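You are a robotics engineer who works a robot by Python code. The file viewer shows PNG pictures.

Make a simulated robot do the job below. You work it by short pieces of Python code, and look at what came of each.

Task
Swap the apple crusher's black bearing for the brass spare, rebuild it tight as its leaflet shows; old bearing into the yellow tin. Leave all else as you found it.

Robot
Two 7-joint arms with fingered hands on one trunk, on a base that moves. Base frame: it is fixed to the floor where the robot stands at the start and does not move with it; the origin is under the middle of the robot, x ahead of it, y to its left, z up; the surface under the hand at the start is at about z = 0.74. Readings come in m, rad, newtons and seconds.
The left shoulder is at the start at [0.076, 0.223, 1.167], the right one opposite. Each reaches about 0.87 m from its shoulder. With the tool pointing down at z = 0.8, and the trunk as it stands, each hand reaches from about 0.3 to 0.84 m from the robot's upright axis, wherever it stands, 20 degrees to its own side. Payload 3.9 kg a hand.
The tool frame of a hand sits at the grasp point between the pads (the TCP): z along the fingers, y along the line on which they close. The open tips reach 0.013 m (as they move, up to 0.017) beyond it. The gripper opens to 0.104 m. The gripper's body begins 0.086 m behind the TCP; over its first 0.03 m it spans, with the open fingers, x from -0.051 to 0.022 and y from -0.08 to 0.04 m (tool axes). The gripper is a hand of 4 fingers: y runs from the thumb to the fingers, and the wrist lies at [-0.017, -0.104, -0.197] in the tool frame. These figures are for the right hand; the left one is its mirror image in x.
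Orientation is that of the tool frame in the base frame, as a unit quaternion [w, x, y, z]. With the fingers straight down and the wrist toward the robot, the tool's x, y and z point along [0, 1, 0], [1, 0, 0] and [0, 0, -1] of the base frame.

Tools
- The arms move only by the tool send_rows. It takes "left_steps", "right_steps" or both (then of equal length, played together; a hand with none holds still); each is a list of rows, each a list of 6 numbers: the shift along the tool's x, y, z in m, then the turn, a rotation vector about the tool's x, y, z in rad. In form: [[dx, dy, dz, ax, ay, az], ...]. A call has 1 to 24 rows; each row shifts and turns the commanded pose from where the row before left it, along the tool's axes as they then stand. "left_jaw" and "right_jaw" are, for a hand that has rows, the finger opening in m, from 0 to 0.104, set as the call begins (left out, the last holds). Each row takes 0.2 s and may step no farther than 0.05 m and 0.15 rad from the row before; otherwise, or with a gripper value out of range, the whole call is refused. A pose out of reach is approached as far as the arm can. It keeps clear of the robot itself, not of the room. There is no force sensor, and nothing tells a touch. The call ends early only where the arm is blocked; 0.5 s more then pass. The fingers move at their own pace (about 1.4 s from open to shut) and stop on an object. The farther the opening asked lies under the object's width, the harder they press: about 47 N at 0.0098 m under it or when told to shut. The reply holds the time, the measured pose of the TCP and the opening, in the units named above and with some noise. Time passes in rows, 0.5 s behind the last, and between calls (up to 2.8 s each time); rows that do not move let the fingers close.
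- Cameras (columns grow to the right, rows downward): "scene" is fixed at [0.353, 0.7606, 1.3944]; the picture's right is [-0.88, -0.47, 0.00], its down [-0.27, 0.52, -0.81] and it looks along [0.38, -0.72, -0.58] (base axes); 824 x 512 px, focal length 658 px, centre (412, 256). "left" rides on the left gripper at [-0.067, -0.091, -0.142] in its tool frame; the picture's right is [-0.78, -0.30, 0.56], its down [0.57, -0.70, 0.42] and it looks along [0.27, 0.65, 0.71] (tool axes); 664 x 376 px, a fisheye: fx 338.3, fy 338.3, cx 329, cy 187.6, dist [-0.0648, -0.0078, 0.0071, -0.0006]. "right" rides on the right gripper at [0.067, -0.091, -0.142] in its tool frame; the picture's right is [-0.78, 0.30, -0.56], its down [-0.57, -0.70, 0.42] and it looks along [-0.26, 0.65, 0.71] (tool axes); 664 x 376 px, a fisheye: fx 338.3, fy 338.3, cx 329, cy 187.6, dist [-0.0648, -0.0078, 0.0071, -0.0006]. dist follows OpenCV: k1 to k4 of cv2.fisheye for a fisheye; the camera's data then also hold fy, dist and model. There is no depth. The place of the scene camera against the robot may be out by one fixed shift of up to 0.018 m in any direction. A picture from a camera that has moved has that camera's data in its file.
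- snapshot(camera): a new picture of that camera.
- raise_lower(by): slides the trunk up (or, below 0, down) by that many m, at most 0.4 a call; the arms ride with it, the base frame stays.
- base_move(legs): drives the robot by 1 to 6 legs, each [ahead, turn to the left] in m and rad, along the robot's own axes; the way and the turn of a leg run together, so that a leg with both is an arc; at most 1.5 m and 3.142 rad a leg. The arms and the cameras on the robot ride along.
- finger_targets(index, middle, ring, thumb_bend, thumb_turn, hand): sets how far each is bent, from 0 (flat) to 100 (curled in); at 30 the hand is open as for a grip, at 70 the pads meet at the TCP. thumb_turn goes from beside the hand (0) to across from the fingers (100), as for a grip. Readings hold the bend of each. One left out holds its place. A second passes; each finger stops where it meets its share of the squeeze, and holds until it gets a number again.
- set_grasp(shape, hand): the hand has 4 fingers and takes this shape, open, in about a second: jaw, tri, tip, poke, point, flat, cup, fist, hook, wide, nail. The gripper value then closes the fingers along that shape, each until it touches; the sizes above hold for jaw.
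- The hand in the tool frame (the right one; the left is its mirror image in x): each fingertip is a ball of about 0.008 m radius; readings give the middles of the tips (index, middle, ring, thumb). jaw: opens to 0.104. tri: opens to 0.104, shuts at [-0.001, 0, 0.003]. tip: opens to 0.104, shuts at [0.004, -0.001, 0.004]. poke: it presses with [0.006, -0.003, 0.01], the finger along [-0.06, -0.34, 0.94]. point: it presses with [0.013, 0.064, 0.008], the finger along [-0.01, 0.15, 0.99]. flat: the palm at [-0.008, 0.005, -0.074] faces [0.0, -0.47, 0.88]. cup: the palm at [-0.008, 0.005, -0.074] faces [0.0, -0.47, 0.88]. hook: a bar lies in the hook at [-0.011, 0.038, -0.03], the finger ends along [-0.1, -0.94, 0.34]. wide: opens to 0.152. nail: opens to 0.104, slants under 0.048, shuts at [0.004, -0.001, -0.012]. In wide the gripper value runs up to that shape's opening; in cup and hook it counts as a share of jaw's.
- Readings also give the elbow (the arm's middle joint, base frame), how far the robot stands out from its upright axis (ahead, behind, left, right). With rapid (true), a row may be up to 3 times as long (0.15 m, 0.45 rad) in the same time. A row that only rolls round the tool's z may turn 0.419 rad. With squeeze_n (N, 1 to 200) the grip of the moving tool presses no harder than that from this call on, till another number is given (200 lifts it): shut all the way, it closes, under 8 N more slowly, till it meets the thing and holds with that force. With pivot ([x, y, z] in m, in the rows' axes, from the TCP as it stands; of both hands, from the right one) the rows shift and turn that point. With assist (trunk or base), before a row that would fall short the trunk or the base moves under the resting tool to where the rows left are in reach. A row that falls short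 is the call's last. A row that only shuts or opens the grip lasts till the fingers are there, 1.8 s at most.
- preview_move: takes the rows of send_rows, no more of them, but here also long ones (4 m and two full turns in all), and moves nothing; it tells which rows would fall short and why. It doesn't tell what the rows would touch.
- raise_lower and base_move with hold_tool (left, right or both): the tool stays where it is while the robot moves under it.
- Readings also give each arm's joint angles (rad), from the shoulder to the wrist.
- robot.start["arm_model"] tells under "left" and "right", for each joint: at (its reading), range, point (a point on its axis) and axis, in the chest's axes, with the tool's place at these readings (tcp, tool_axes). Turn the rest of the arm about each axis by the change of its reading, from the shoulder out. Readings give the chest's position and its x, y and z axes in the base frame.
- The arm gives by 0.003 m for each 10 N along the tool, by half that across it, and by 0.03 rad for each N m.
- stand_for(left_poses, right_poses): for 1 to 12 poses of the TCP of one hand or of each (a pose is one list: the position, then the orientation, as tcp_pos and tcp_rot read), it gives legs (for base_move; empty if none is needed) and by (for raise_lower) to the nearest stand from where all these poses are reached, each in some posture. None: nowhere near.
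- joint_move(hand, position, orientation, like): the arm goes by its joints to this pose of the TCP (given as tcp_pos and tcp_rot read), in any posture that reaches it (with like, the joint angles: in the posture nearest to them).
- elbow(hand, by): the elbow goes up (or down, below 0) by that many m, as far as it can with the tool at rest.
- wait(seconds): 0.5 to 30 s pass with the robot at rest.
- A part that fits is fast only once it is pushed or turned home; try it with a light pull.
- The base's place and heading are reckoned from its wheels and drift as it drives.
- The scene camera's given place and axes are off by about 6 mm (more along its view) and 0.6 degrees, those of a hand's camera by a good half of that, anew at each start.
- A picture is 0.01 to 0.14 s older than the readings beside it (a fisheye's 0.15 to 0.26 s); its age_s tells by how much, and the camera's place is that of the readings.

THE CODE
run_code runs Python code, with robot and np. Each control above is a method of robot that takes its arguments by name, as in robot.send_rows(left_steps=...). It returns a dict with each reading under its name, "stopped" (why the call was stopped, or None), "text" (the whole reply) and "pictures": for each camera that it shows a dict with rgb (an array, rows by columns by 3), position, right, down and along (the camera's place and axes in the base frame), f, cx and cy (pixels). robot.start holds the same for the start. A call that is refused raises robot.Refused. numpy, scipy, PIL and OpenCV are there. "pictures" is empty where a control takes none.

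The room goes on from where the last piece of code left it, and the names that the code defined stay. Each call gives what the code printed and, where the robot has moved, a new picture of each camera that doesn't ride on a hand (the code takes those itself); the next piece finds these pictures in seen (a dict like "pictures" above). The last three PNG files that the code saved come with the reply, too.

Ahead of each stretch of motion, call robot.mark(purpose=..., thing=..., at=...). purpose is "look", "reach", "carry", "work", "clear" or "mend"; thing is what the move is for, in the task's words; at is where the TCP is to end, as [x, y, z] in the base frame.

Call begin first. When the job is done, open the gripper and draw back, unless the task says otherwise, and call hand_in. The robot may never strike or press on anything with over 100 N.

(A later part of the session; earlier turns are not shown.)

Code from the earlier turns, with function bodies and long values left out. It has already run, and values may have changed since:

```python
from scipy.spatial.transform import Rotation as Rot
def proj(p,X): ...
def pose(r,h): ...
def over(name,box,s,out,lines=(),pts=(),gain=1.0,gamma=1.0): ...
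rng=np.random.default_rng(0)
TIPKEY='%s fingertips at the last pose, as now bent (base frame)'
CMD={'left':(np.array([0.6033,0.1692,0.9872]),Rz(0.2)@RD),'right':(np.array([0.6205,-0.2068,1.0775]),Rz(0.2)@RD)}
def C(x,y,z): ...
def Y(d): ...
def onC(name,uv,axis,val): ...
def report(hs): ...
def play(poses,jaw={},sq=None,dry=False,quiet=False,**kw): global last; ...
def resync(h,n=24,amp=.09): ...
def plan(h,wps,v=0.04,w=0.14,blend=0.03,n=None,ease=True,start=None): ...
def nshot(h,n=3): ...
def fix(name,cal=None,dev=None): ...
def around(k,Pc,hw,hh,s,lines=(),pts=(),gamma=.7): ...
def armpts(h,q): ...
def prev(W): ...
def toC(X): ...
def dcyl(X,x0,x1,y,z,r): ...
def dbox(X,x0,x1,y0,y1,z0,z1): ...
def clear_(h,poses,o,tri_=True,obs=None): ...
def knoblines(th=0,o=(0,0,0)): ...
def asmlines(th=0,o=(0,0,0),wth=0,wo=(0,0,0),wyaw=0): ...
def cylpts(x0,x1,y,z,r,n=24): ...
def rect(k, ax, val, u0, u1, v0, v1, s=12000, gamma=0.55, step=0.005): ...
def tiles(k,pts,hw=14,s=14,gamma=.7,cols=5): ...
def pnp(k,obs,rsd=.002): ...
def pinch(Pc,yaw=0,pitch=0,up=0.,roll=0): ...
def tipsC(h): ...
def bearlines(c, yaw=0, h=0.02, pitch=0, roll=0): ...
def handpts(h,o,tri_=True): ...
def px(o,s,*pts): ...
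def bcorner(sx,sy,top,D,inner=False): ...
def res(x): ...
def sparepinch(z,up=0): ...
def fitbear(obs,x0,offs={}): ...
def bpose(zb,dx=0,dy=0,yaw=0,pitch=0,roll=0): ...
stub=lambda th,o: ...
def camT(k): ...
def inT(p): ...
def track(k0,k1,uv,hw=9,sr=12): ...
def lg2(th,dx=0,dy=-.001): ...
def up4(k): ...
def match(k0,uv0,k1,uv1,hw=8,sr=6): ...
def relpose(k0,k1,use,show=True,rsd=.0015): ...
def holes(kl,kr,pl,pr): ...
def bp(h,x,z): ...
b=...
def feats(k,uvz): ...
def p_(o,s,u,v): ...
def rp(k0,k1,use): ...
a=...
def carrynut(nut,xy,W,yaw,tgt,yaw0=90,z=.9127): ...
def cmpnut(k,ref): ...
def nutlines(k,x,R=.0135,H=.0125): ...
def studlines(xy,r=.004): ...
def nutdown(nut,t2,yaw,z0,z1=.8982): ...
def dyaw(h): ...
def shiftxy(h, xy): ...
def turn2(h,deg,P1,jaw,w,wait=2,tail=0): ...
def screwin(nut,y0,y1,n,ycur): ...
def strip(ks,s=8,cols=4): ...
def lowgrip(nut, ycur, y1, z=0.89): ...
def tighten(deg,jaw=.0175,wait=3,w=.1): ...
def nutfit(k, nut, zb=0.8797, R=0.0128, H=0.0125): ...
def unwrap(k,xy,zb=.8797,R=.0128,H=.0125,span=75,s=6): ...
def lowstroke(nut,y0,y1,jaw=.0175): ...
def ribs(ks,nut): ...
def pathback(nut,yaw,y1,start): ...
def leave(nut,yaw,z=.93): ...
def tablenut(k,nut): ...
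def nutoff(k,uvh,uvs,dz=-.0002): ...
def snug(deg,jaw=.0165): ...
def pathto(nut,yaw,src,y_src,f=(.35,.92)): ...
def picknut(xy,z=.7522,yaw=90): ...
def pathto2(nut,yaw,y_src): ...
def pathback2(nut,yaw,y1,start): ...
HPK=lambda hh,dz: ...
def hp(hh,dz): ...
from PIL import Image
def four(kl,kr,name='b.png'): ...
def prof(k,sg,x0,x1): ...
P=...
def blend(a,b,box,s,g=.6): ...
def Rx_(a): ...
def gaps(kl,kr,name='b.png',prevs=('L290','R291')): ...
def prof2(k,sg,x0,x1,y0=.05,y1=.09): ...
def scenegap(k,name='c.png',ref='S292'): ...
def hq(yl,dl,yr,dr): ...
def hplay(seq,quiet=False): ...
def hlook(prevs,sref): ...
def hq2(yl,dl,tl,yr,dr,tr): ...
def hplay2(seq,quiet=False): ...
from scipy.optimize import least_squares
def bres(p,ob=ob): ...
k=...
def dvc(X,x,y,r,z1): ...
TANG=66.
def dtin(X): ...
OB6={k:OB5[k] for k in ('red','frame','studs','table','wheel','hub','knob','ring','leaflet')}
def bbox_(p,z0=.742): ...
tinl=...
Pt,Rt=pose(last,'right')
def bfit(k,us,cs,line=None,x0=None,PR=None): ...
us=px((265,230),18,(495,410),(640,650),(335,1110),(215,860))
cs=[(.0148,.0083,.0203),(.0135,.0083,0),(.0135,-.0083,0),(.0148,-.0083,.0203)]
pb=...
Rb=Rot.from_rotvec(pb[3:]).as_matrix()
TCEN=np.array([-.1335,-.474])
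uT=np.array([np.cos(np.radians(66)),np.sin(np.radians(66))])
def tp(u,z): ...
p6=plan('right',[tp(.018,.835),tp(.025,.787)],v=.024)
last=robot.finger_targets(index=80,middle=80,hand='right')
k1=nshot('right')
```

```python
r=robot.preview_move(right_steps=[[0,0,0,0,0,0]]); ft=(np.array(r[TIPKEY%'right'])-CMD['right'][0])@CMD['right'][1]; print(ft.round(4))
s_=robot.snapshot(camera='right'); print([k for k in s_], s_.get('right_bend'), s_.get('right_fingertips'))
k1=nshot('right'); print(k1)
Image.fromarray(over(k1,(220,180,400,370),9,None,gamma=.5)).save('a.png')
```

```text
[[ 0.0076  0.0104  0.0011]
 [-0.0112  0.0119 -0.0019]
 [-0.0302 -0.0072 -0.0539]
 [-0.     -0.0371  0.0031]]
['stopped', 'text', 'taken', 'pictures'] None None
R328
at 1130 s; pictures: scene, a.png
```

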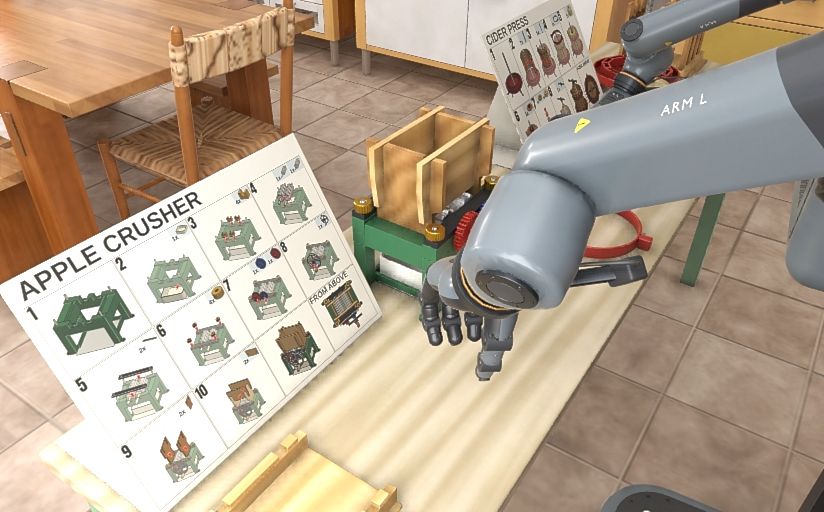

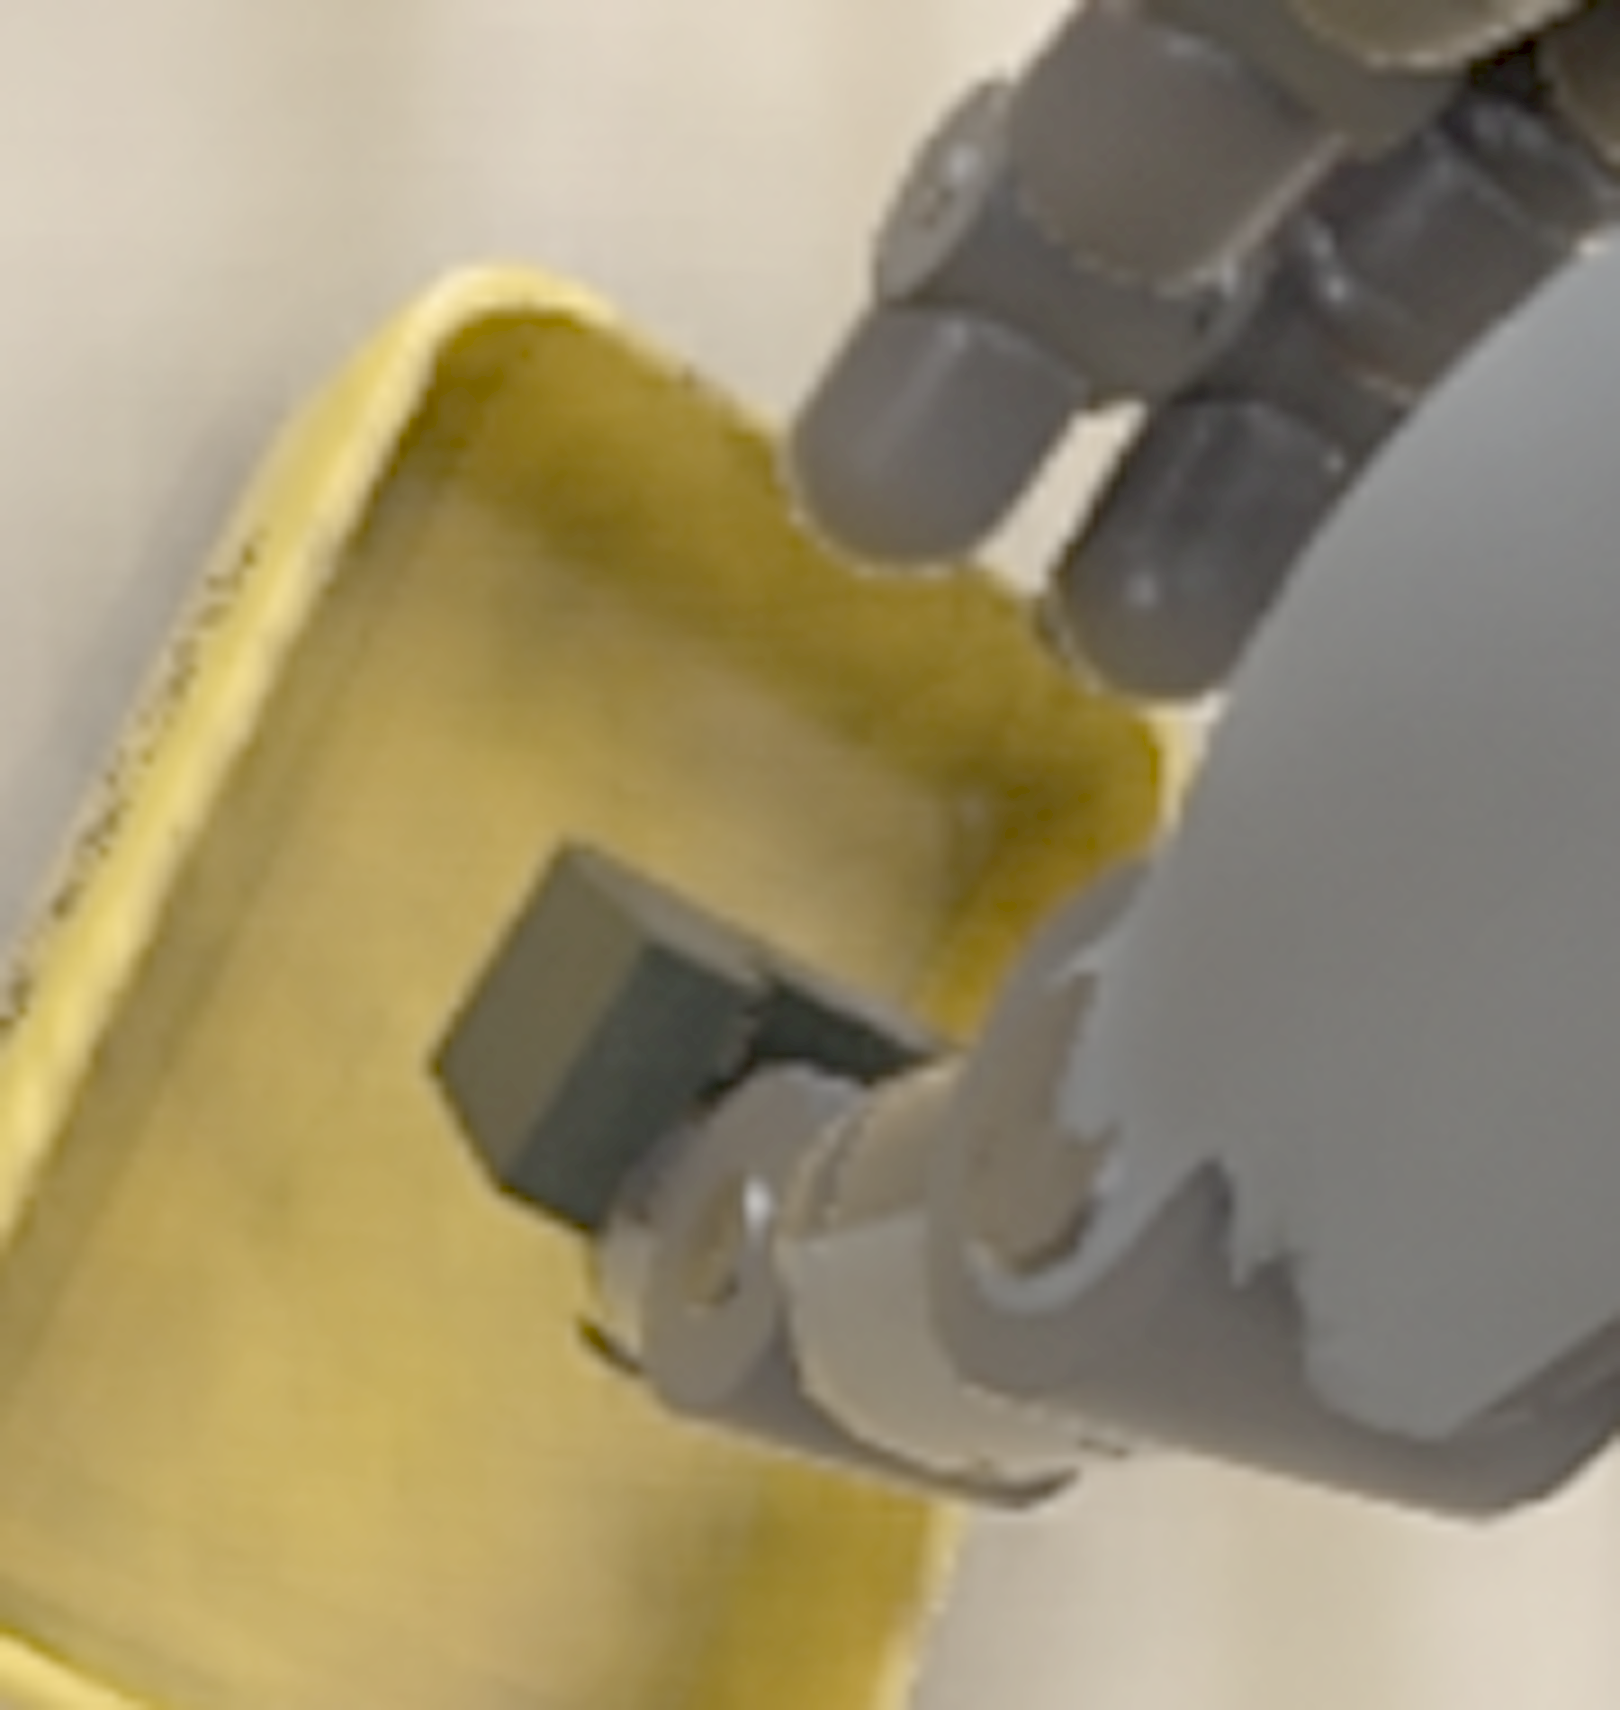

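```python
print(last['text'][-900:])
last=robot.wait(seconds=0.5); print(last['right_bend'],np.round(last['right_fingertips'],4).tolist())
```

```text
0]
left_fingertips: [[-0.0091, 0.0252, 0.0037], [0.0107, 0.0251, 0.0041], [0.0319, 0.0247, 0.0005], [-0.0002, -0.0263, 0.0028]]
left_joint angles: [0.571, 2.41, -0.826, 2.494, 2.635, -0.447, -0.906]
left_elbow: [0.1562, 0.4337, 1.3674]
right_tcp_pos: [0.5578, -0.4714, 0.787]
right_tcp_rot: [-0.001, 0.258, 0.966, 0.0]
right_opening: 0.0323
right_shape: fingers
right_bend: [71.0, 70.0, 95.0, 51.0, 100.0]
right_fingertips: [[0.0084, 0.0093, 0.0014], [-0.0111, 0.0122, -0.002], [-0.03, -0.0067, -0.0538], [-0.0008, -0.0366, 0.0034]]
right_joint angles: [0.401, 1.7, -0.939, 1.627, 2.487, -0.805, -1.503]
right_elbow: [0.2466, -0.5097, 1.1973]
trunk travel left (down, up): [-0.621, 0.319]
robot x, y, heading: [0.1278, 0.0015, 0.001]
stands out: [0.491, 0.235, 0.511, 0.627]
chest position: [0.1267, 0.0006, 1.1704]
chest axes: [[1.0, -0.0022, -0.0002], [0.0022, 1.0, 0.0001], [0.0002, -0.0001, 1.0]]
[75.0, 75.0, 95.0, 55.0, 100.0] [[0.0075, -0.001, -0.004], [-0.0109, 0.0018, -0.0076], [-0.03, -0.0067, -0.0538], [-0.0008, -0.0366, 0.0034]]
at 1131 s; pictures: scene
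```

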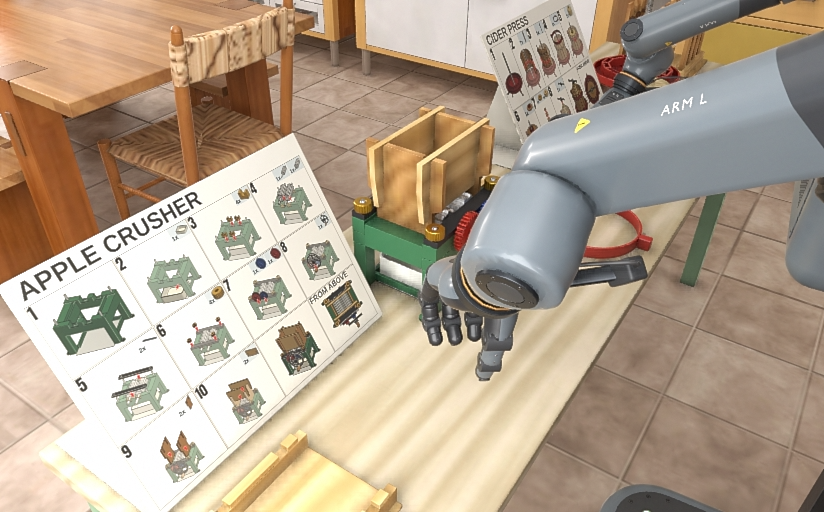

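```python
last=robot.finger_targets(index=79,middle=77,thumb_bend=55,hand='right'); print(last['stopped'],last['right_bend'],np.round(last['right_fingertips'],4).tolist())
resync('right',16)
k1=nshot('right'); print(k1)
Image.fromarray(over(k1,(220,180,400,370),9,None,gamma=.5)).save('a.png')
```

```text
None [79.0, 77.0, 95.0, 55.0, 100.0] [[0.0066, -0.0101, -0.0127], [-0.0104, -0.0053, -0.0093], [-0.03, -0.0067, -0.0538], [0.0, -0.0387, 0.0035]]
resync right 16 [ 1.3  1.8 -0.3] [ 0.18 -0.01 -0.22] res 0.00082
R329
at 1133 s; pictures: scene, a.png
```

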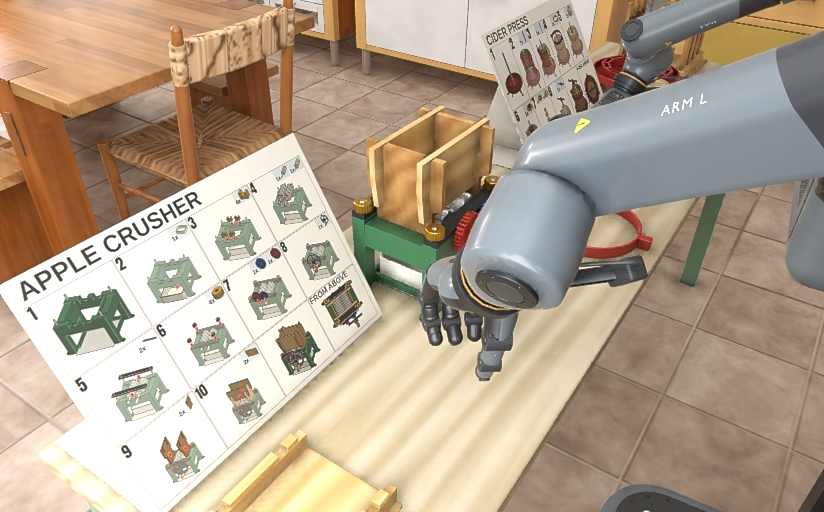

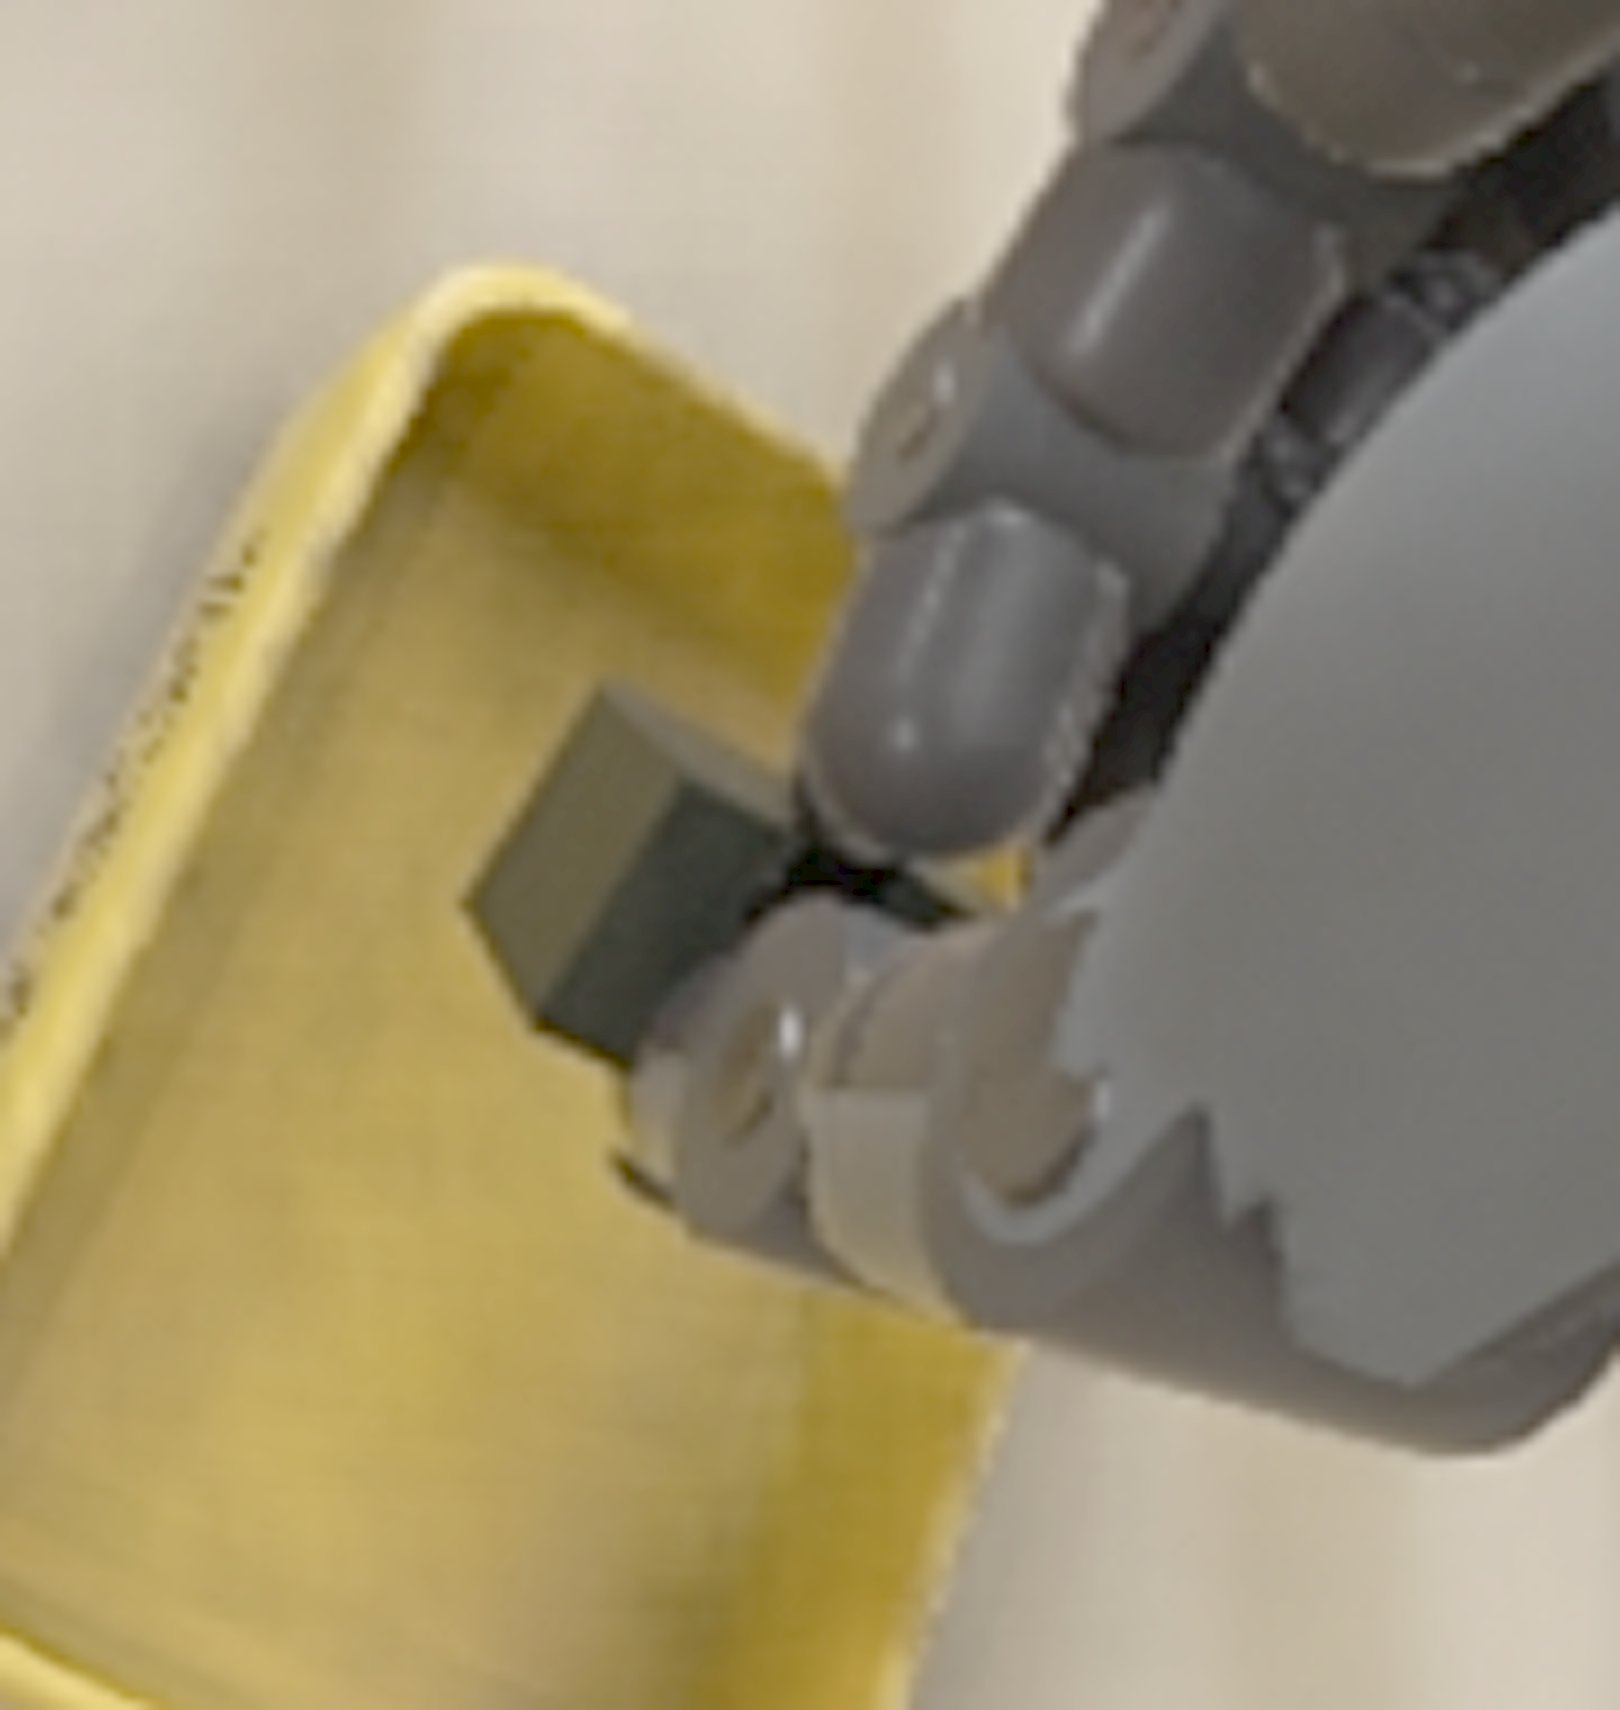

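```python
CMD['right']=tp(.025,.787)
def tipsnow(n=8):
    F=[]
    for i in range(n):
        r=robot.preview_move(right_steps=[list(rng.uniform(-.003,.003,3))+[0,0,0]] if 0 else [[0,0,0,0,0,0]]); F.append((np.array(r[TIPKEY%'right'])-CMD['right'][0])@CMD['right'][1])
    return np.mean(F,0)
print((tipsnow(1)*1000).round(1))
k1=nshot('right',4); print(k1)
Image.fromarray(over(k1,(250,230,370,330),15,None,gamma=.45)).save('a.png')
us=px((220,180),9,(603,680),(685,780),(535,1025),(460,905))
pb=bfit('R329',us,cs,((.0148,.0083,.0203),(-.0148,.0083,.0203),px((220,180),9,(790,780))[0]),pb,pose(last,'right'))
Rb=Rot.from_rotvec(pb[3:]).as_matrix()
print('corners in tool',[( (pb[:3]+Rb@np.array([0,b*.0083,z]))*1000).round(1).tolist() for b in(1,-1) for z in(0,.0203)])
```

```text
[[  6.2  -8.1 -11. ]
 [-11.5  -4.9  -9. ]
 [-30.   -7.  -54. ]
 [  2.1 -25.3   4. ]]
R330
[  2.2 -21.7   0.2] [-34.9  -0.8  -2.9] [-0.3 -0.1  0.2 -0.1 -0.2  0.2  0.4 -0.1 -0.3]
corners in tool [[2.6, -14.9, -4.5], [2.7, -3.3, 12.1], [1.8, -28.5, 5.0], [1.8, -16.9, 21.6]]
at 1133 s; pictures: scene, a.png
```

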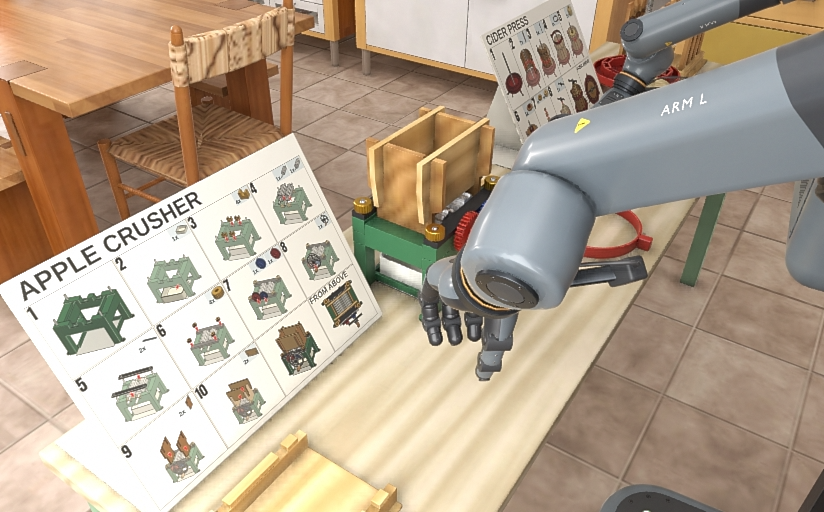

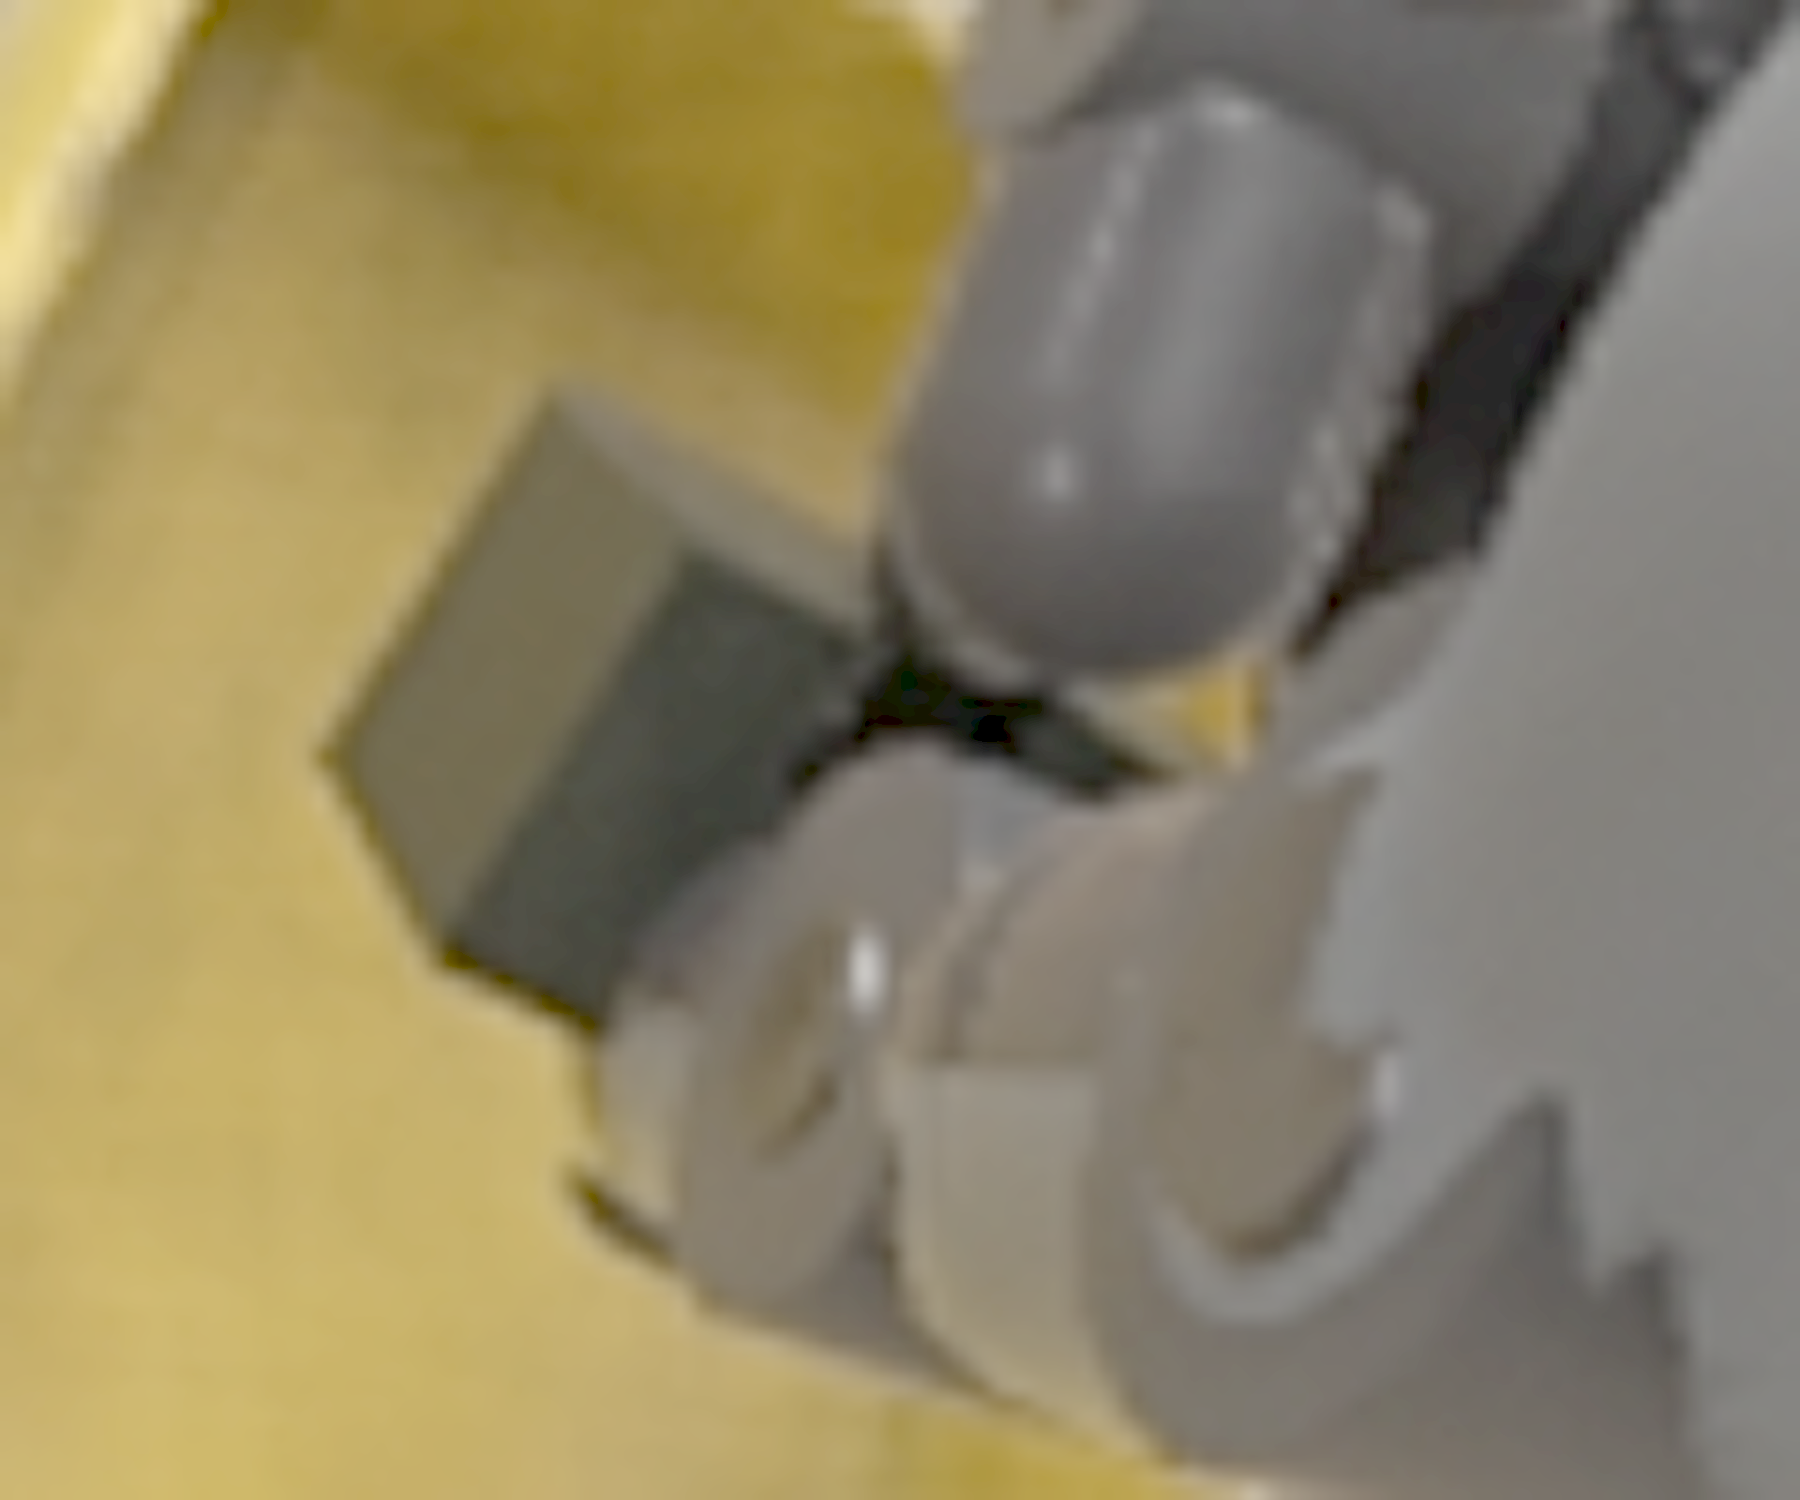

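```python
last=robot.finger_targets(thumb_bend=51.5,hand='right'); print(last['stopped'],last['right_bend'],np.round(last['right_fingertips'],4).tolist())
print((tipsnow(1)*1000).round(1)); report(['right'])
k1=nshot('right',4); print(k1)
Image.fromarray(over(k1,(250,230,370,330),15,None,gamma=.45)).save('a.png')
```

```text
None [79.0, 77.0, 95.0, 60.0, 99.0] [[0.0065, -0.0091, -0.0112], [-0.0104, -0.0053, -0.0093], [-0.03, -0.0067, -0.0538], [-0.0006, -0.0378, 0.0029]]
[[  5.7  -9.  -11. ]
 [-11.5  -4.9  -9. ]
 [-30.   -7.  -54. ]
 [ -0.4 -37.7   3. ]]
right t 1134.1 C [-0.1223 -0.4507  0.787 ] err [ 1.4 -1.4  0. ] fk [ 0.6 -0.8  0.9] deg [ 0.03  0.11 -0.12] [ 0.05  0.17 -0.16] open 0.0174 [79.0, 77.0, 95.0, 60.0, 99.0] q [0.401, 1.7, -0.939, 1.627, 2.487, -0.805, -1.503] cz 1.1704
R331
at 1134 s; pictures: scene, a.png
```

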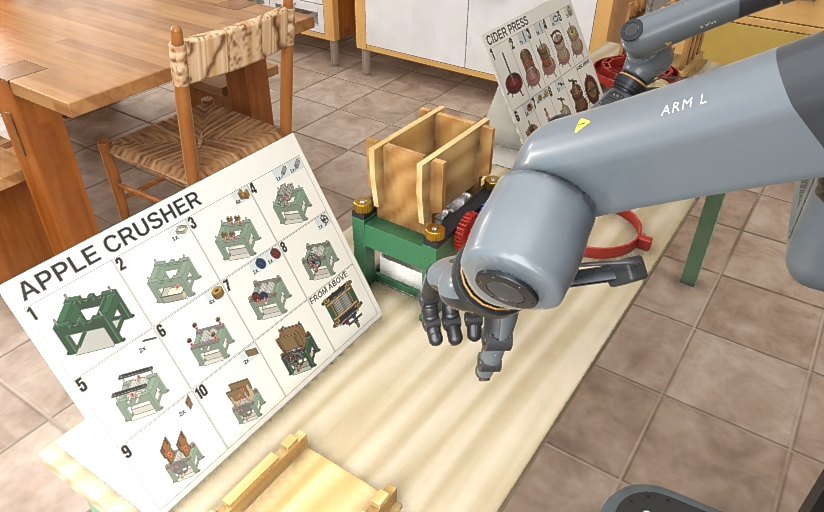

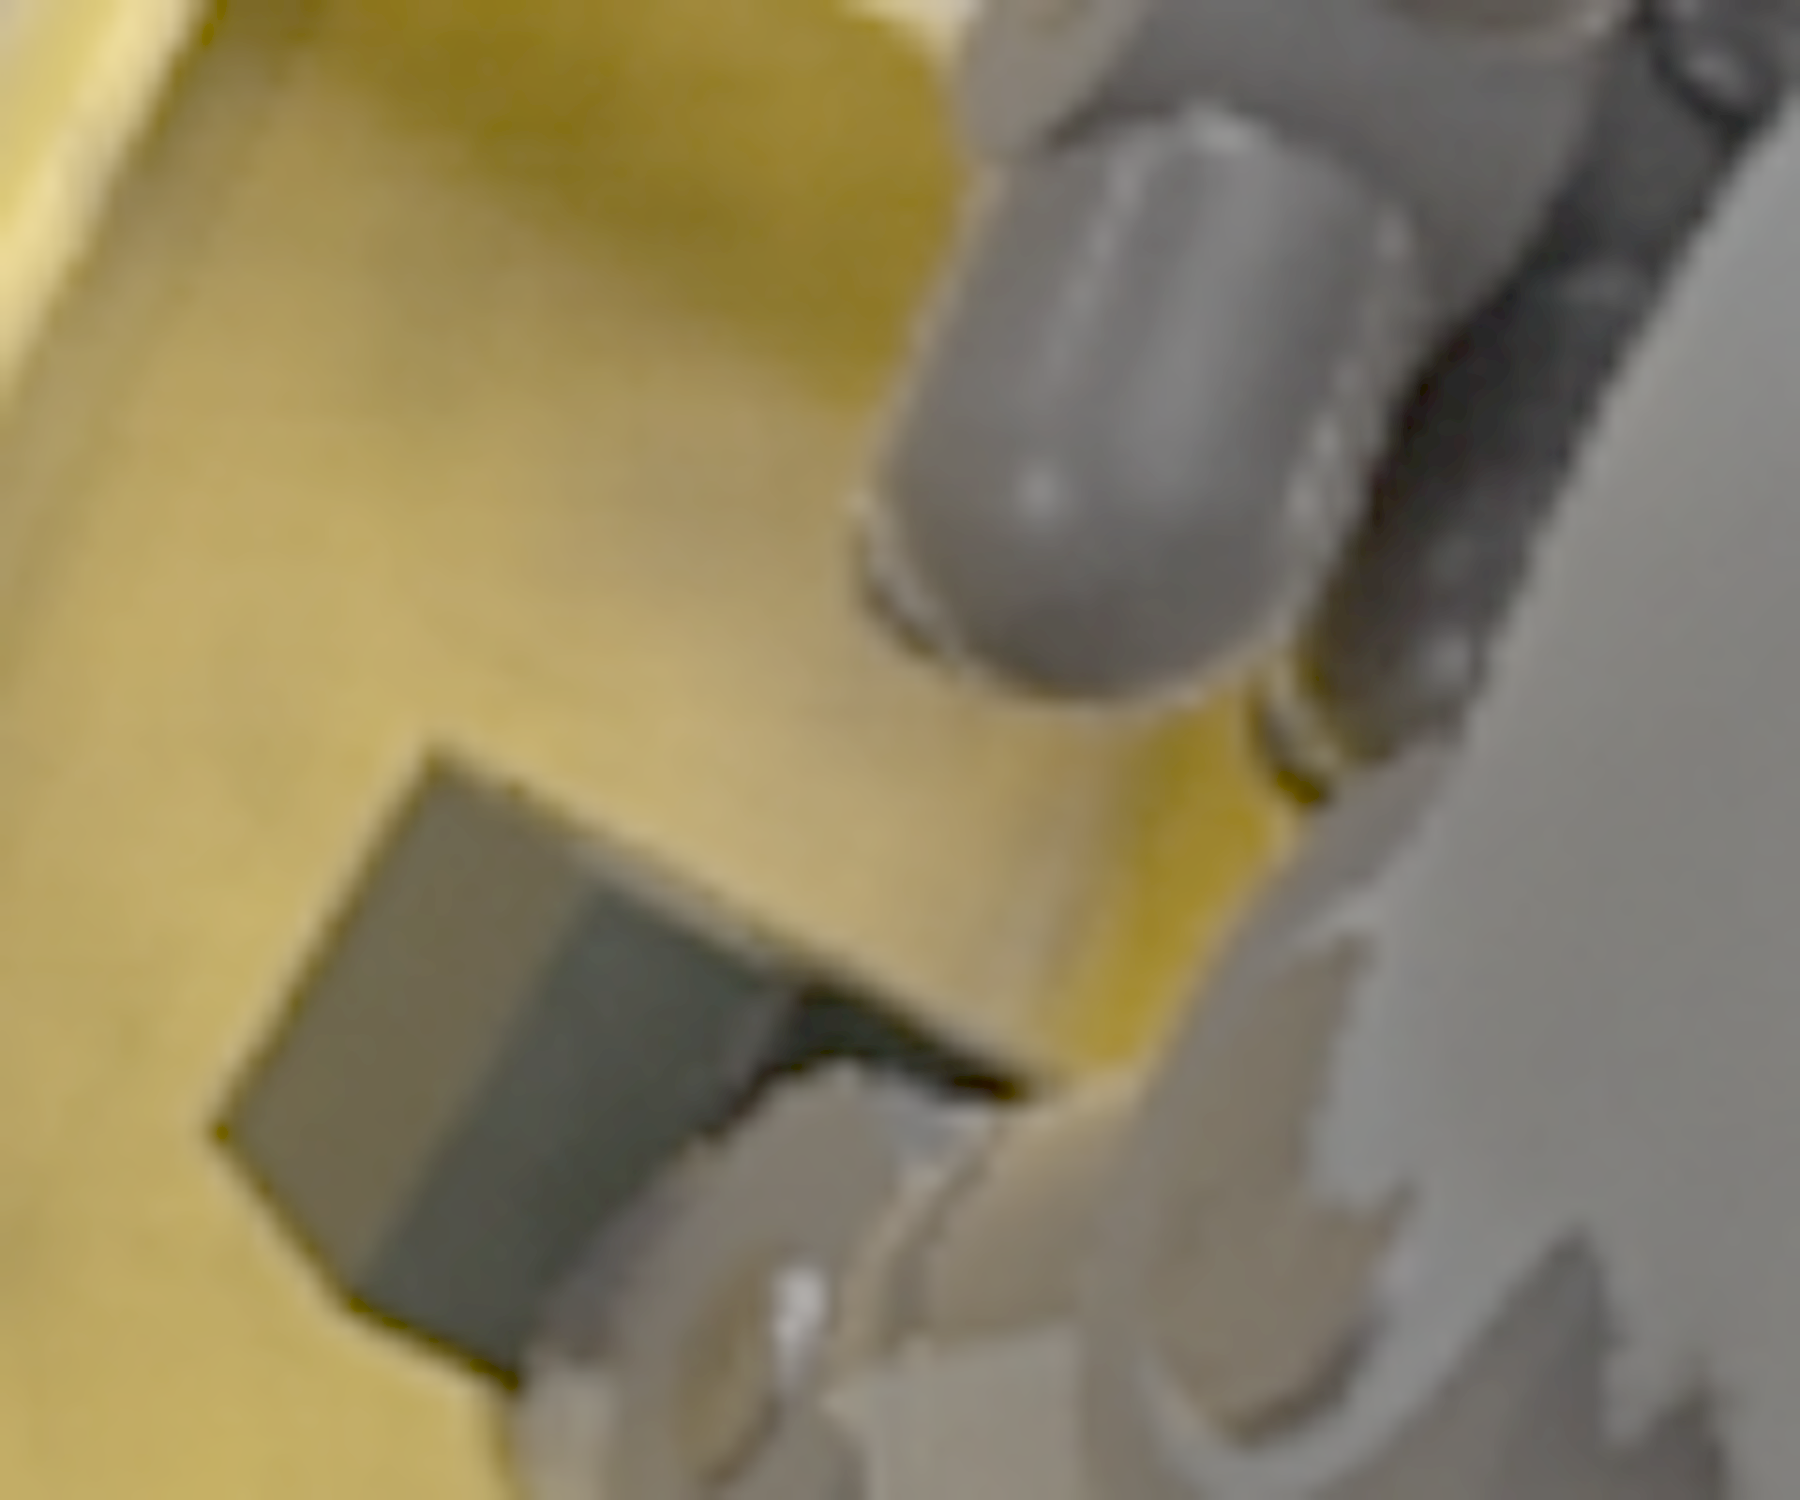

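```python
print((tipsnow(1)*1000).round(1))
r=robot.wait(0.5); last=r
print(r['right_bend'], (np.array(r['right_fingertips'])*1000).round(1), r['right_tcp_pos'], r['right_opening'])
k=nshot('right'); print(k)
P,R=CMD['right']
a=around(k,P+R@np.array([0,-.015,.01]),130,90,4,[tinl(TCEN,TANG,.767)],gamma=.6)
b=around('R331',P+R@np.array([0,-.015,.01]),130,90,4,[tinl(TCEN,TANG,.767)],gamma=.6)
Image.fromarray(np.vstack([a,b])).save('a.png')
```

```text
[[  5.7  -9.  -11. ]
 [-11.5  -4.9  -9. ]
 [-30.   -7.  -54. ]
 [ -0.4 -37.7   3. ]]
Traceback (most recent call last):
  File "code290", line 2, in <module>
    r=robot.wait(0.5); last=r
TypeError: Robot.__getattr__.<locals>.call() takes 0 positional arguments but 1 was given
at 1134 s; pictures: scene
```

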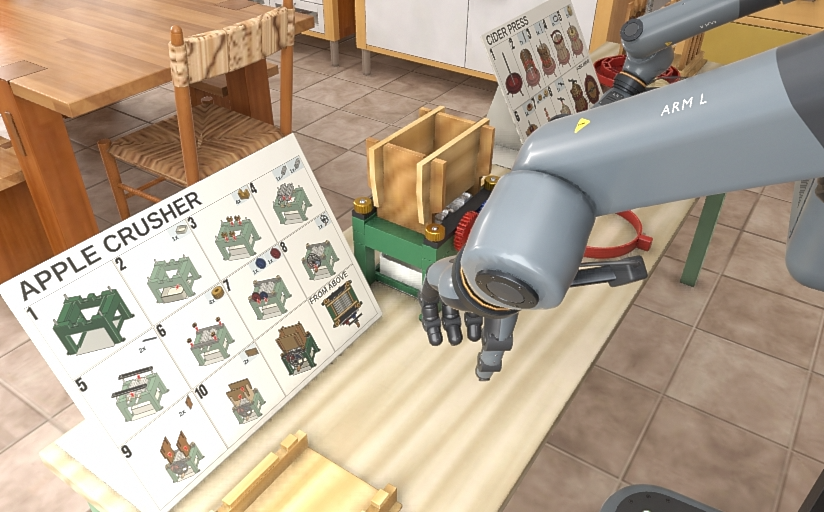

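```python
print((tipsnow(1)*1000).round(1))
k=nshot('right'); print(k)
P,R=CMD['right']
a=around(k,P+R@np.array([0,-.015,.01]),130,90,4,[tinl(TCEN,TANG,.767)],gamma=.6)
b=around('R331',P+R@np.array([0,-.015,.01]),130,90,4,[tinl(TCEN,TANG,.767)],gamma=.6)
Image.fromarray(np.vstack([a,b])).save('a.png')
Image.fromarray(over(k,(0,0,664,376),2,None,[tinl(TCEN,TANG,.767)],gamma=.7)).save('b.png')
```

```text
[[  5.7  -9.  -11. ]
 [-11.5  -4.9  -9. ]
 [-30.   -7.  -54. ]
 [ -0.4 -37.7   3. ]]
R332
at 1134 s; pictures: scene, a.png, b.png
```

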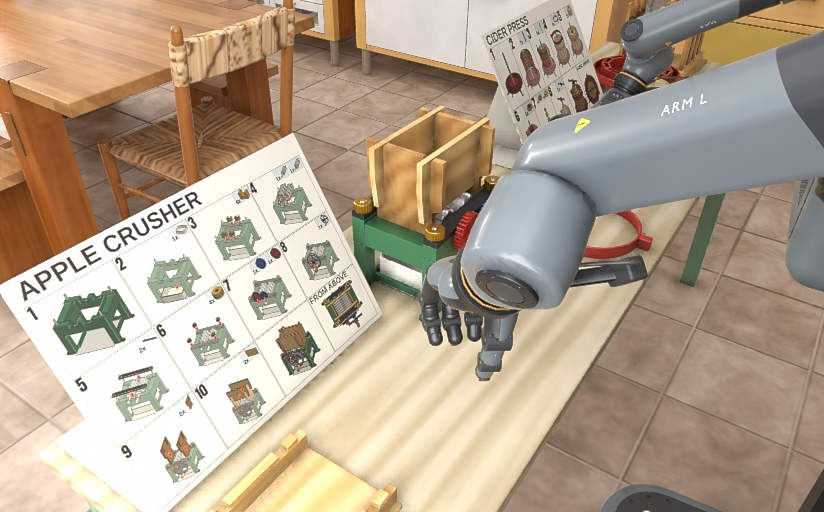

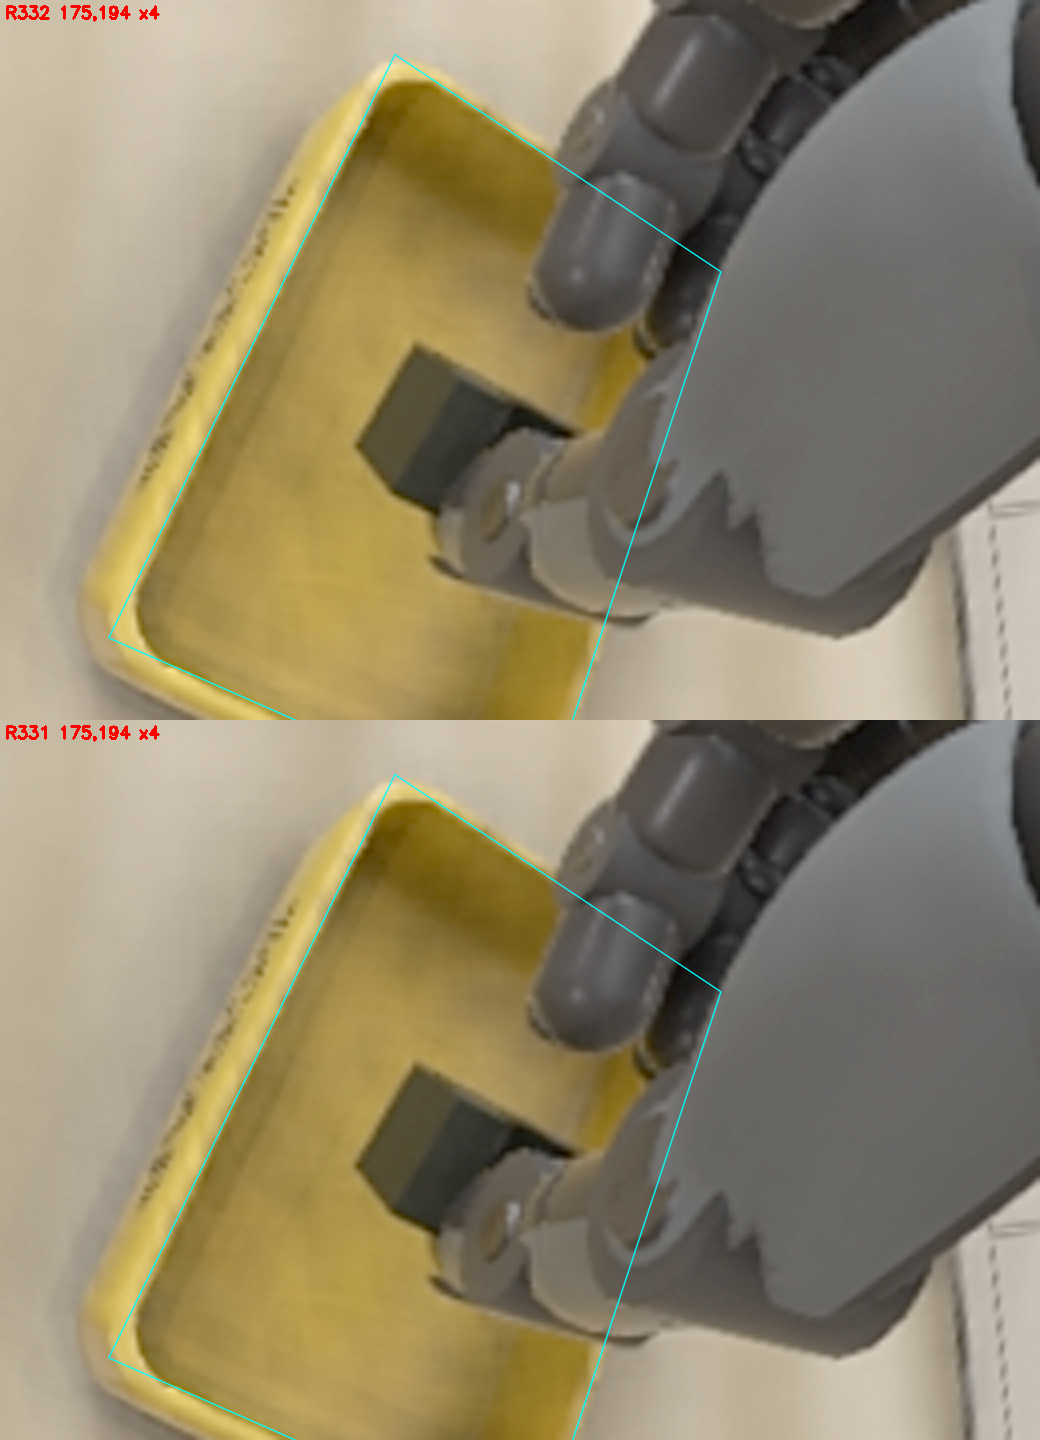

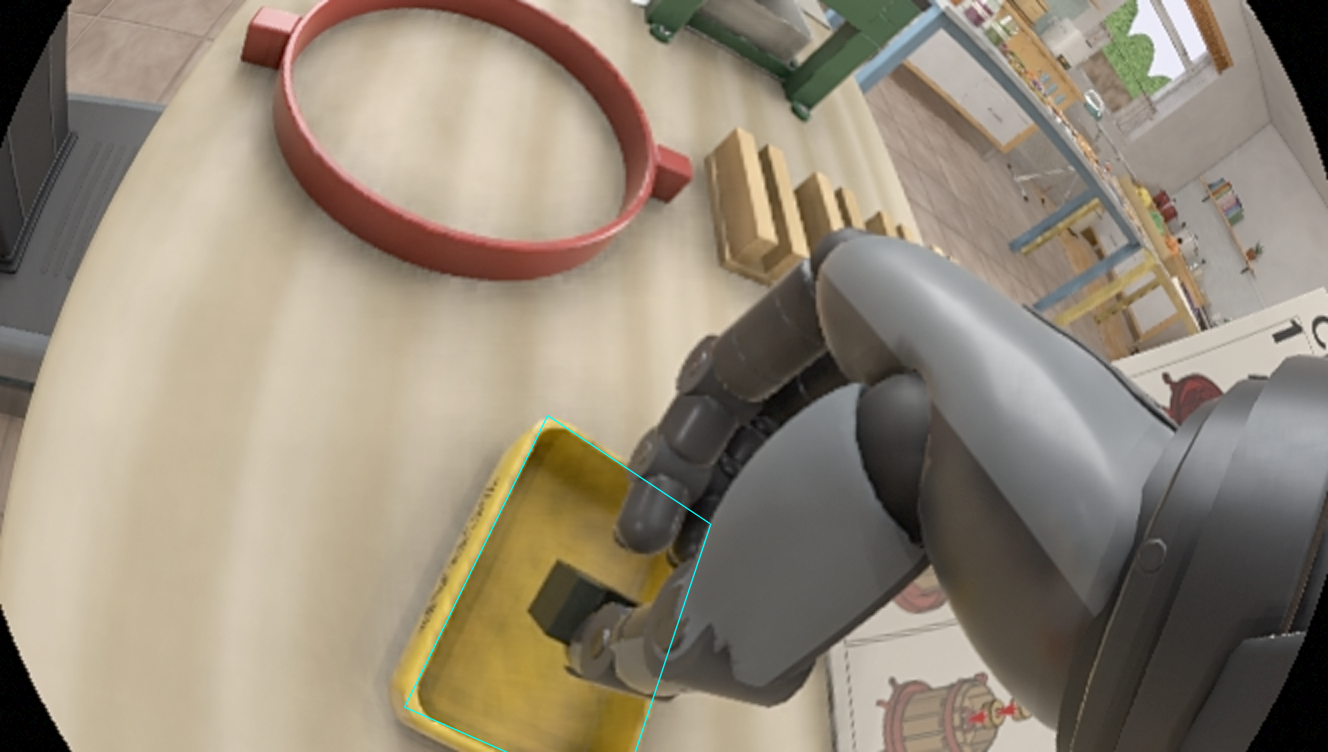

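```python
r=robot.wait(seconds=0.5); last=r
print(r['time_s'],r['right_bend'], r['right_tcp_pos'], r['right_opening'])
print((np.array(r['right_fingertips'])*1000).round(1))
print((tipsnow(1)*1000).round(1))
print(bfit)
```

```text
1134.6 [79.0, 77.0, 95.0, 60.0, 99.0] [0.5578, -0.4714, 0.787] 0.0174
[[  6.5  -9.1 -11.2]
 [-10.4  -5.3  -9.3]
 [-30.   -6.7 -53.8]
 [ -0.6 -37.8   2.9]]
[[  5.7  -9.  -11. ]
 [-11.5  -4.9  -9. ]
 [-30.   -7.  -54. ]
 [ -0.4 -37.7   3. ]]
<function bfit at 0x7fb937a685e0>
at 1135 s; pictures: scene
```

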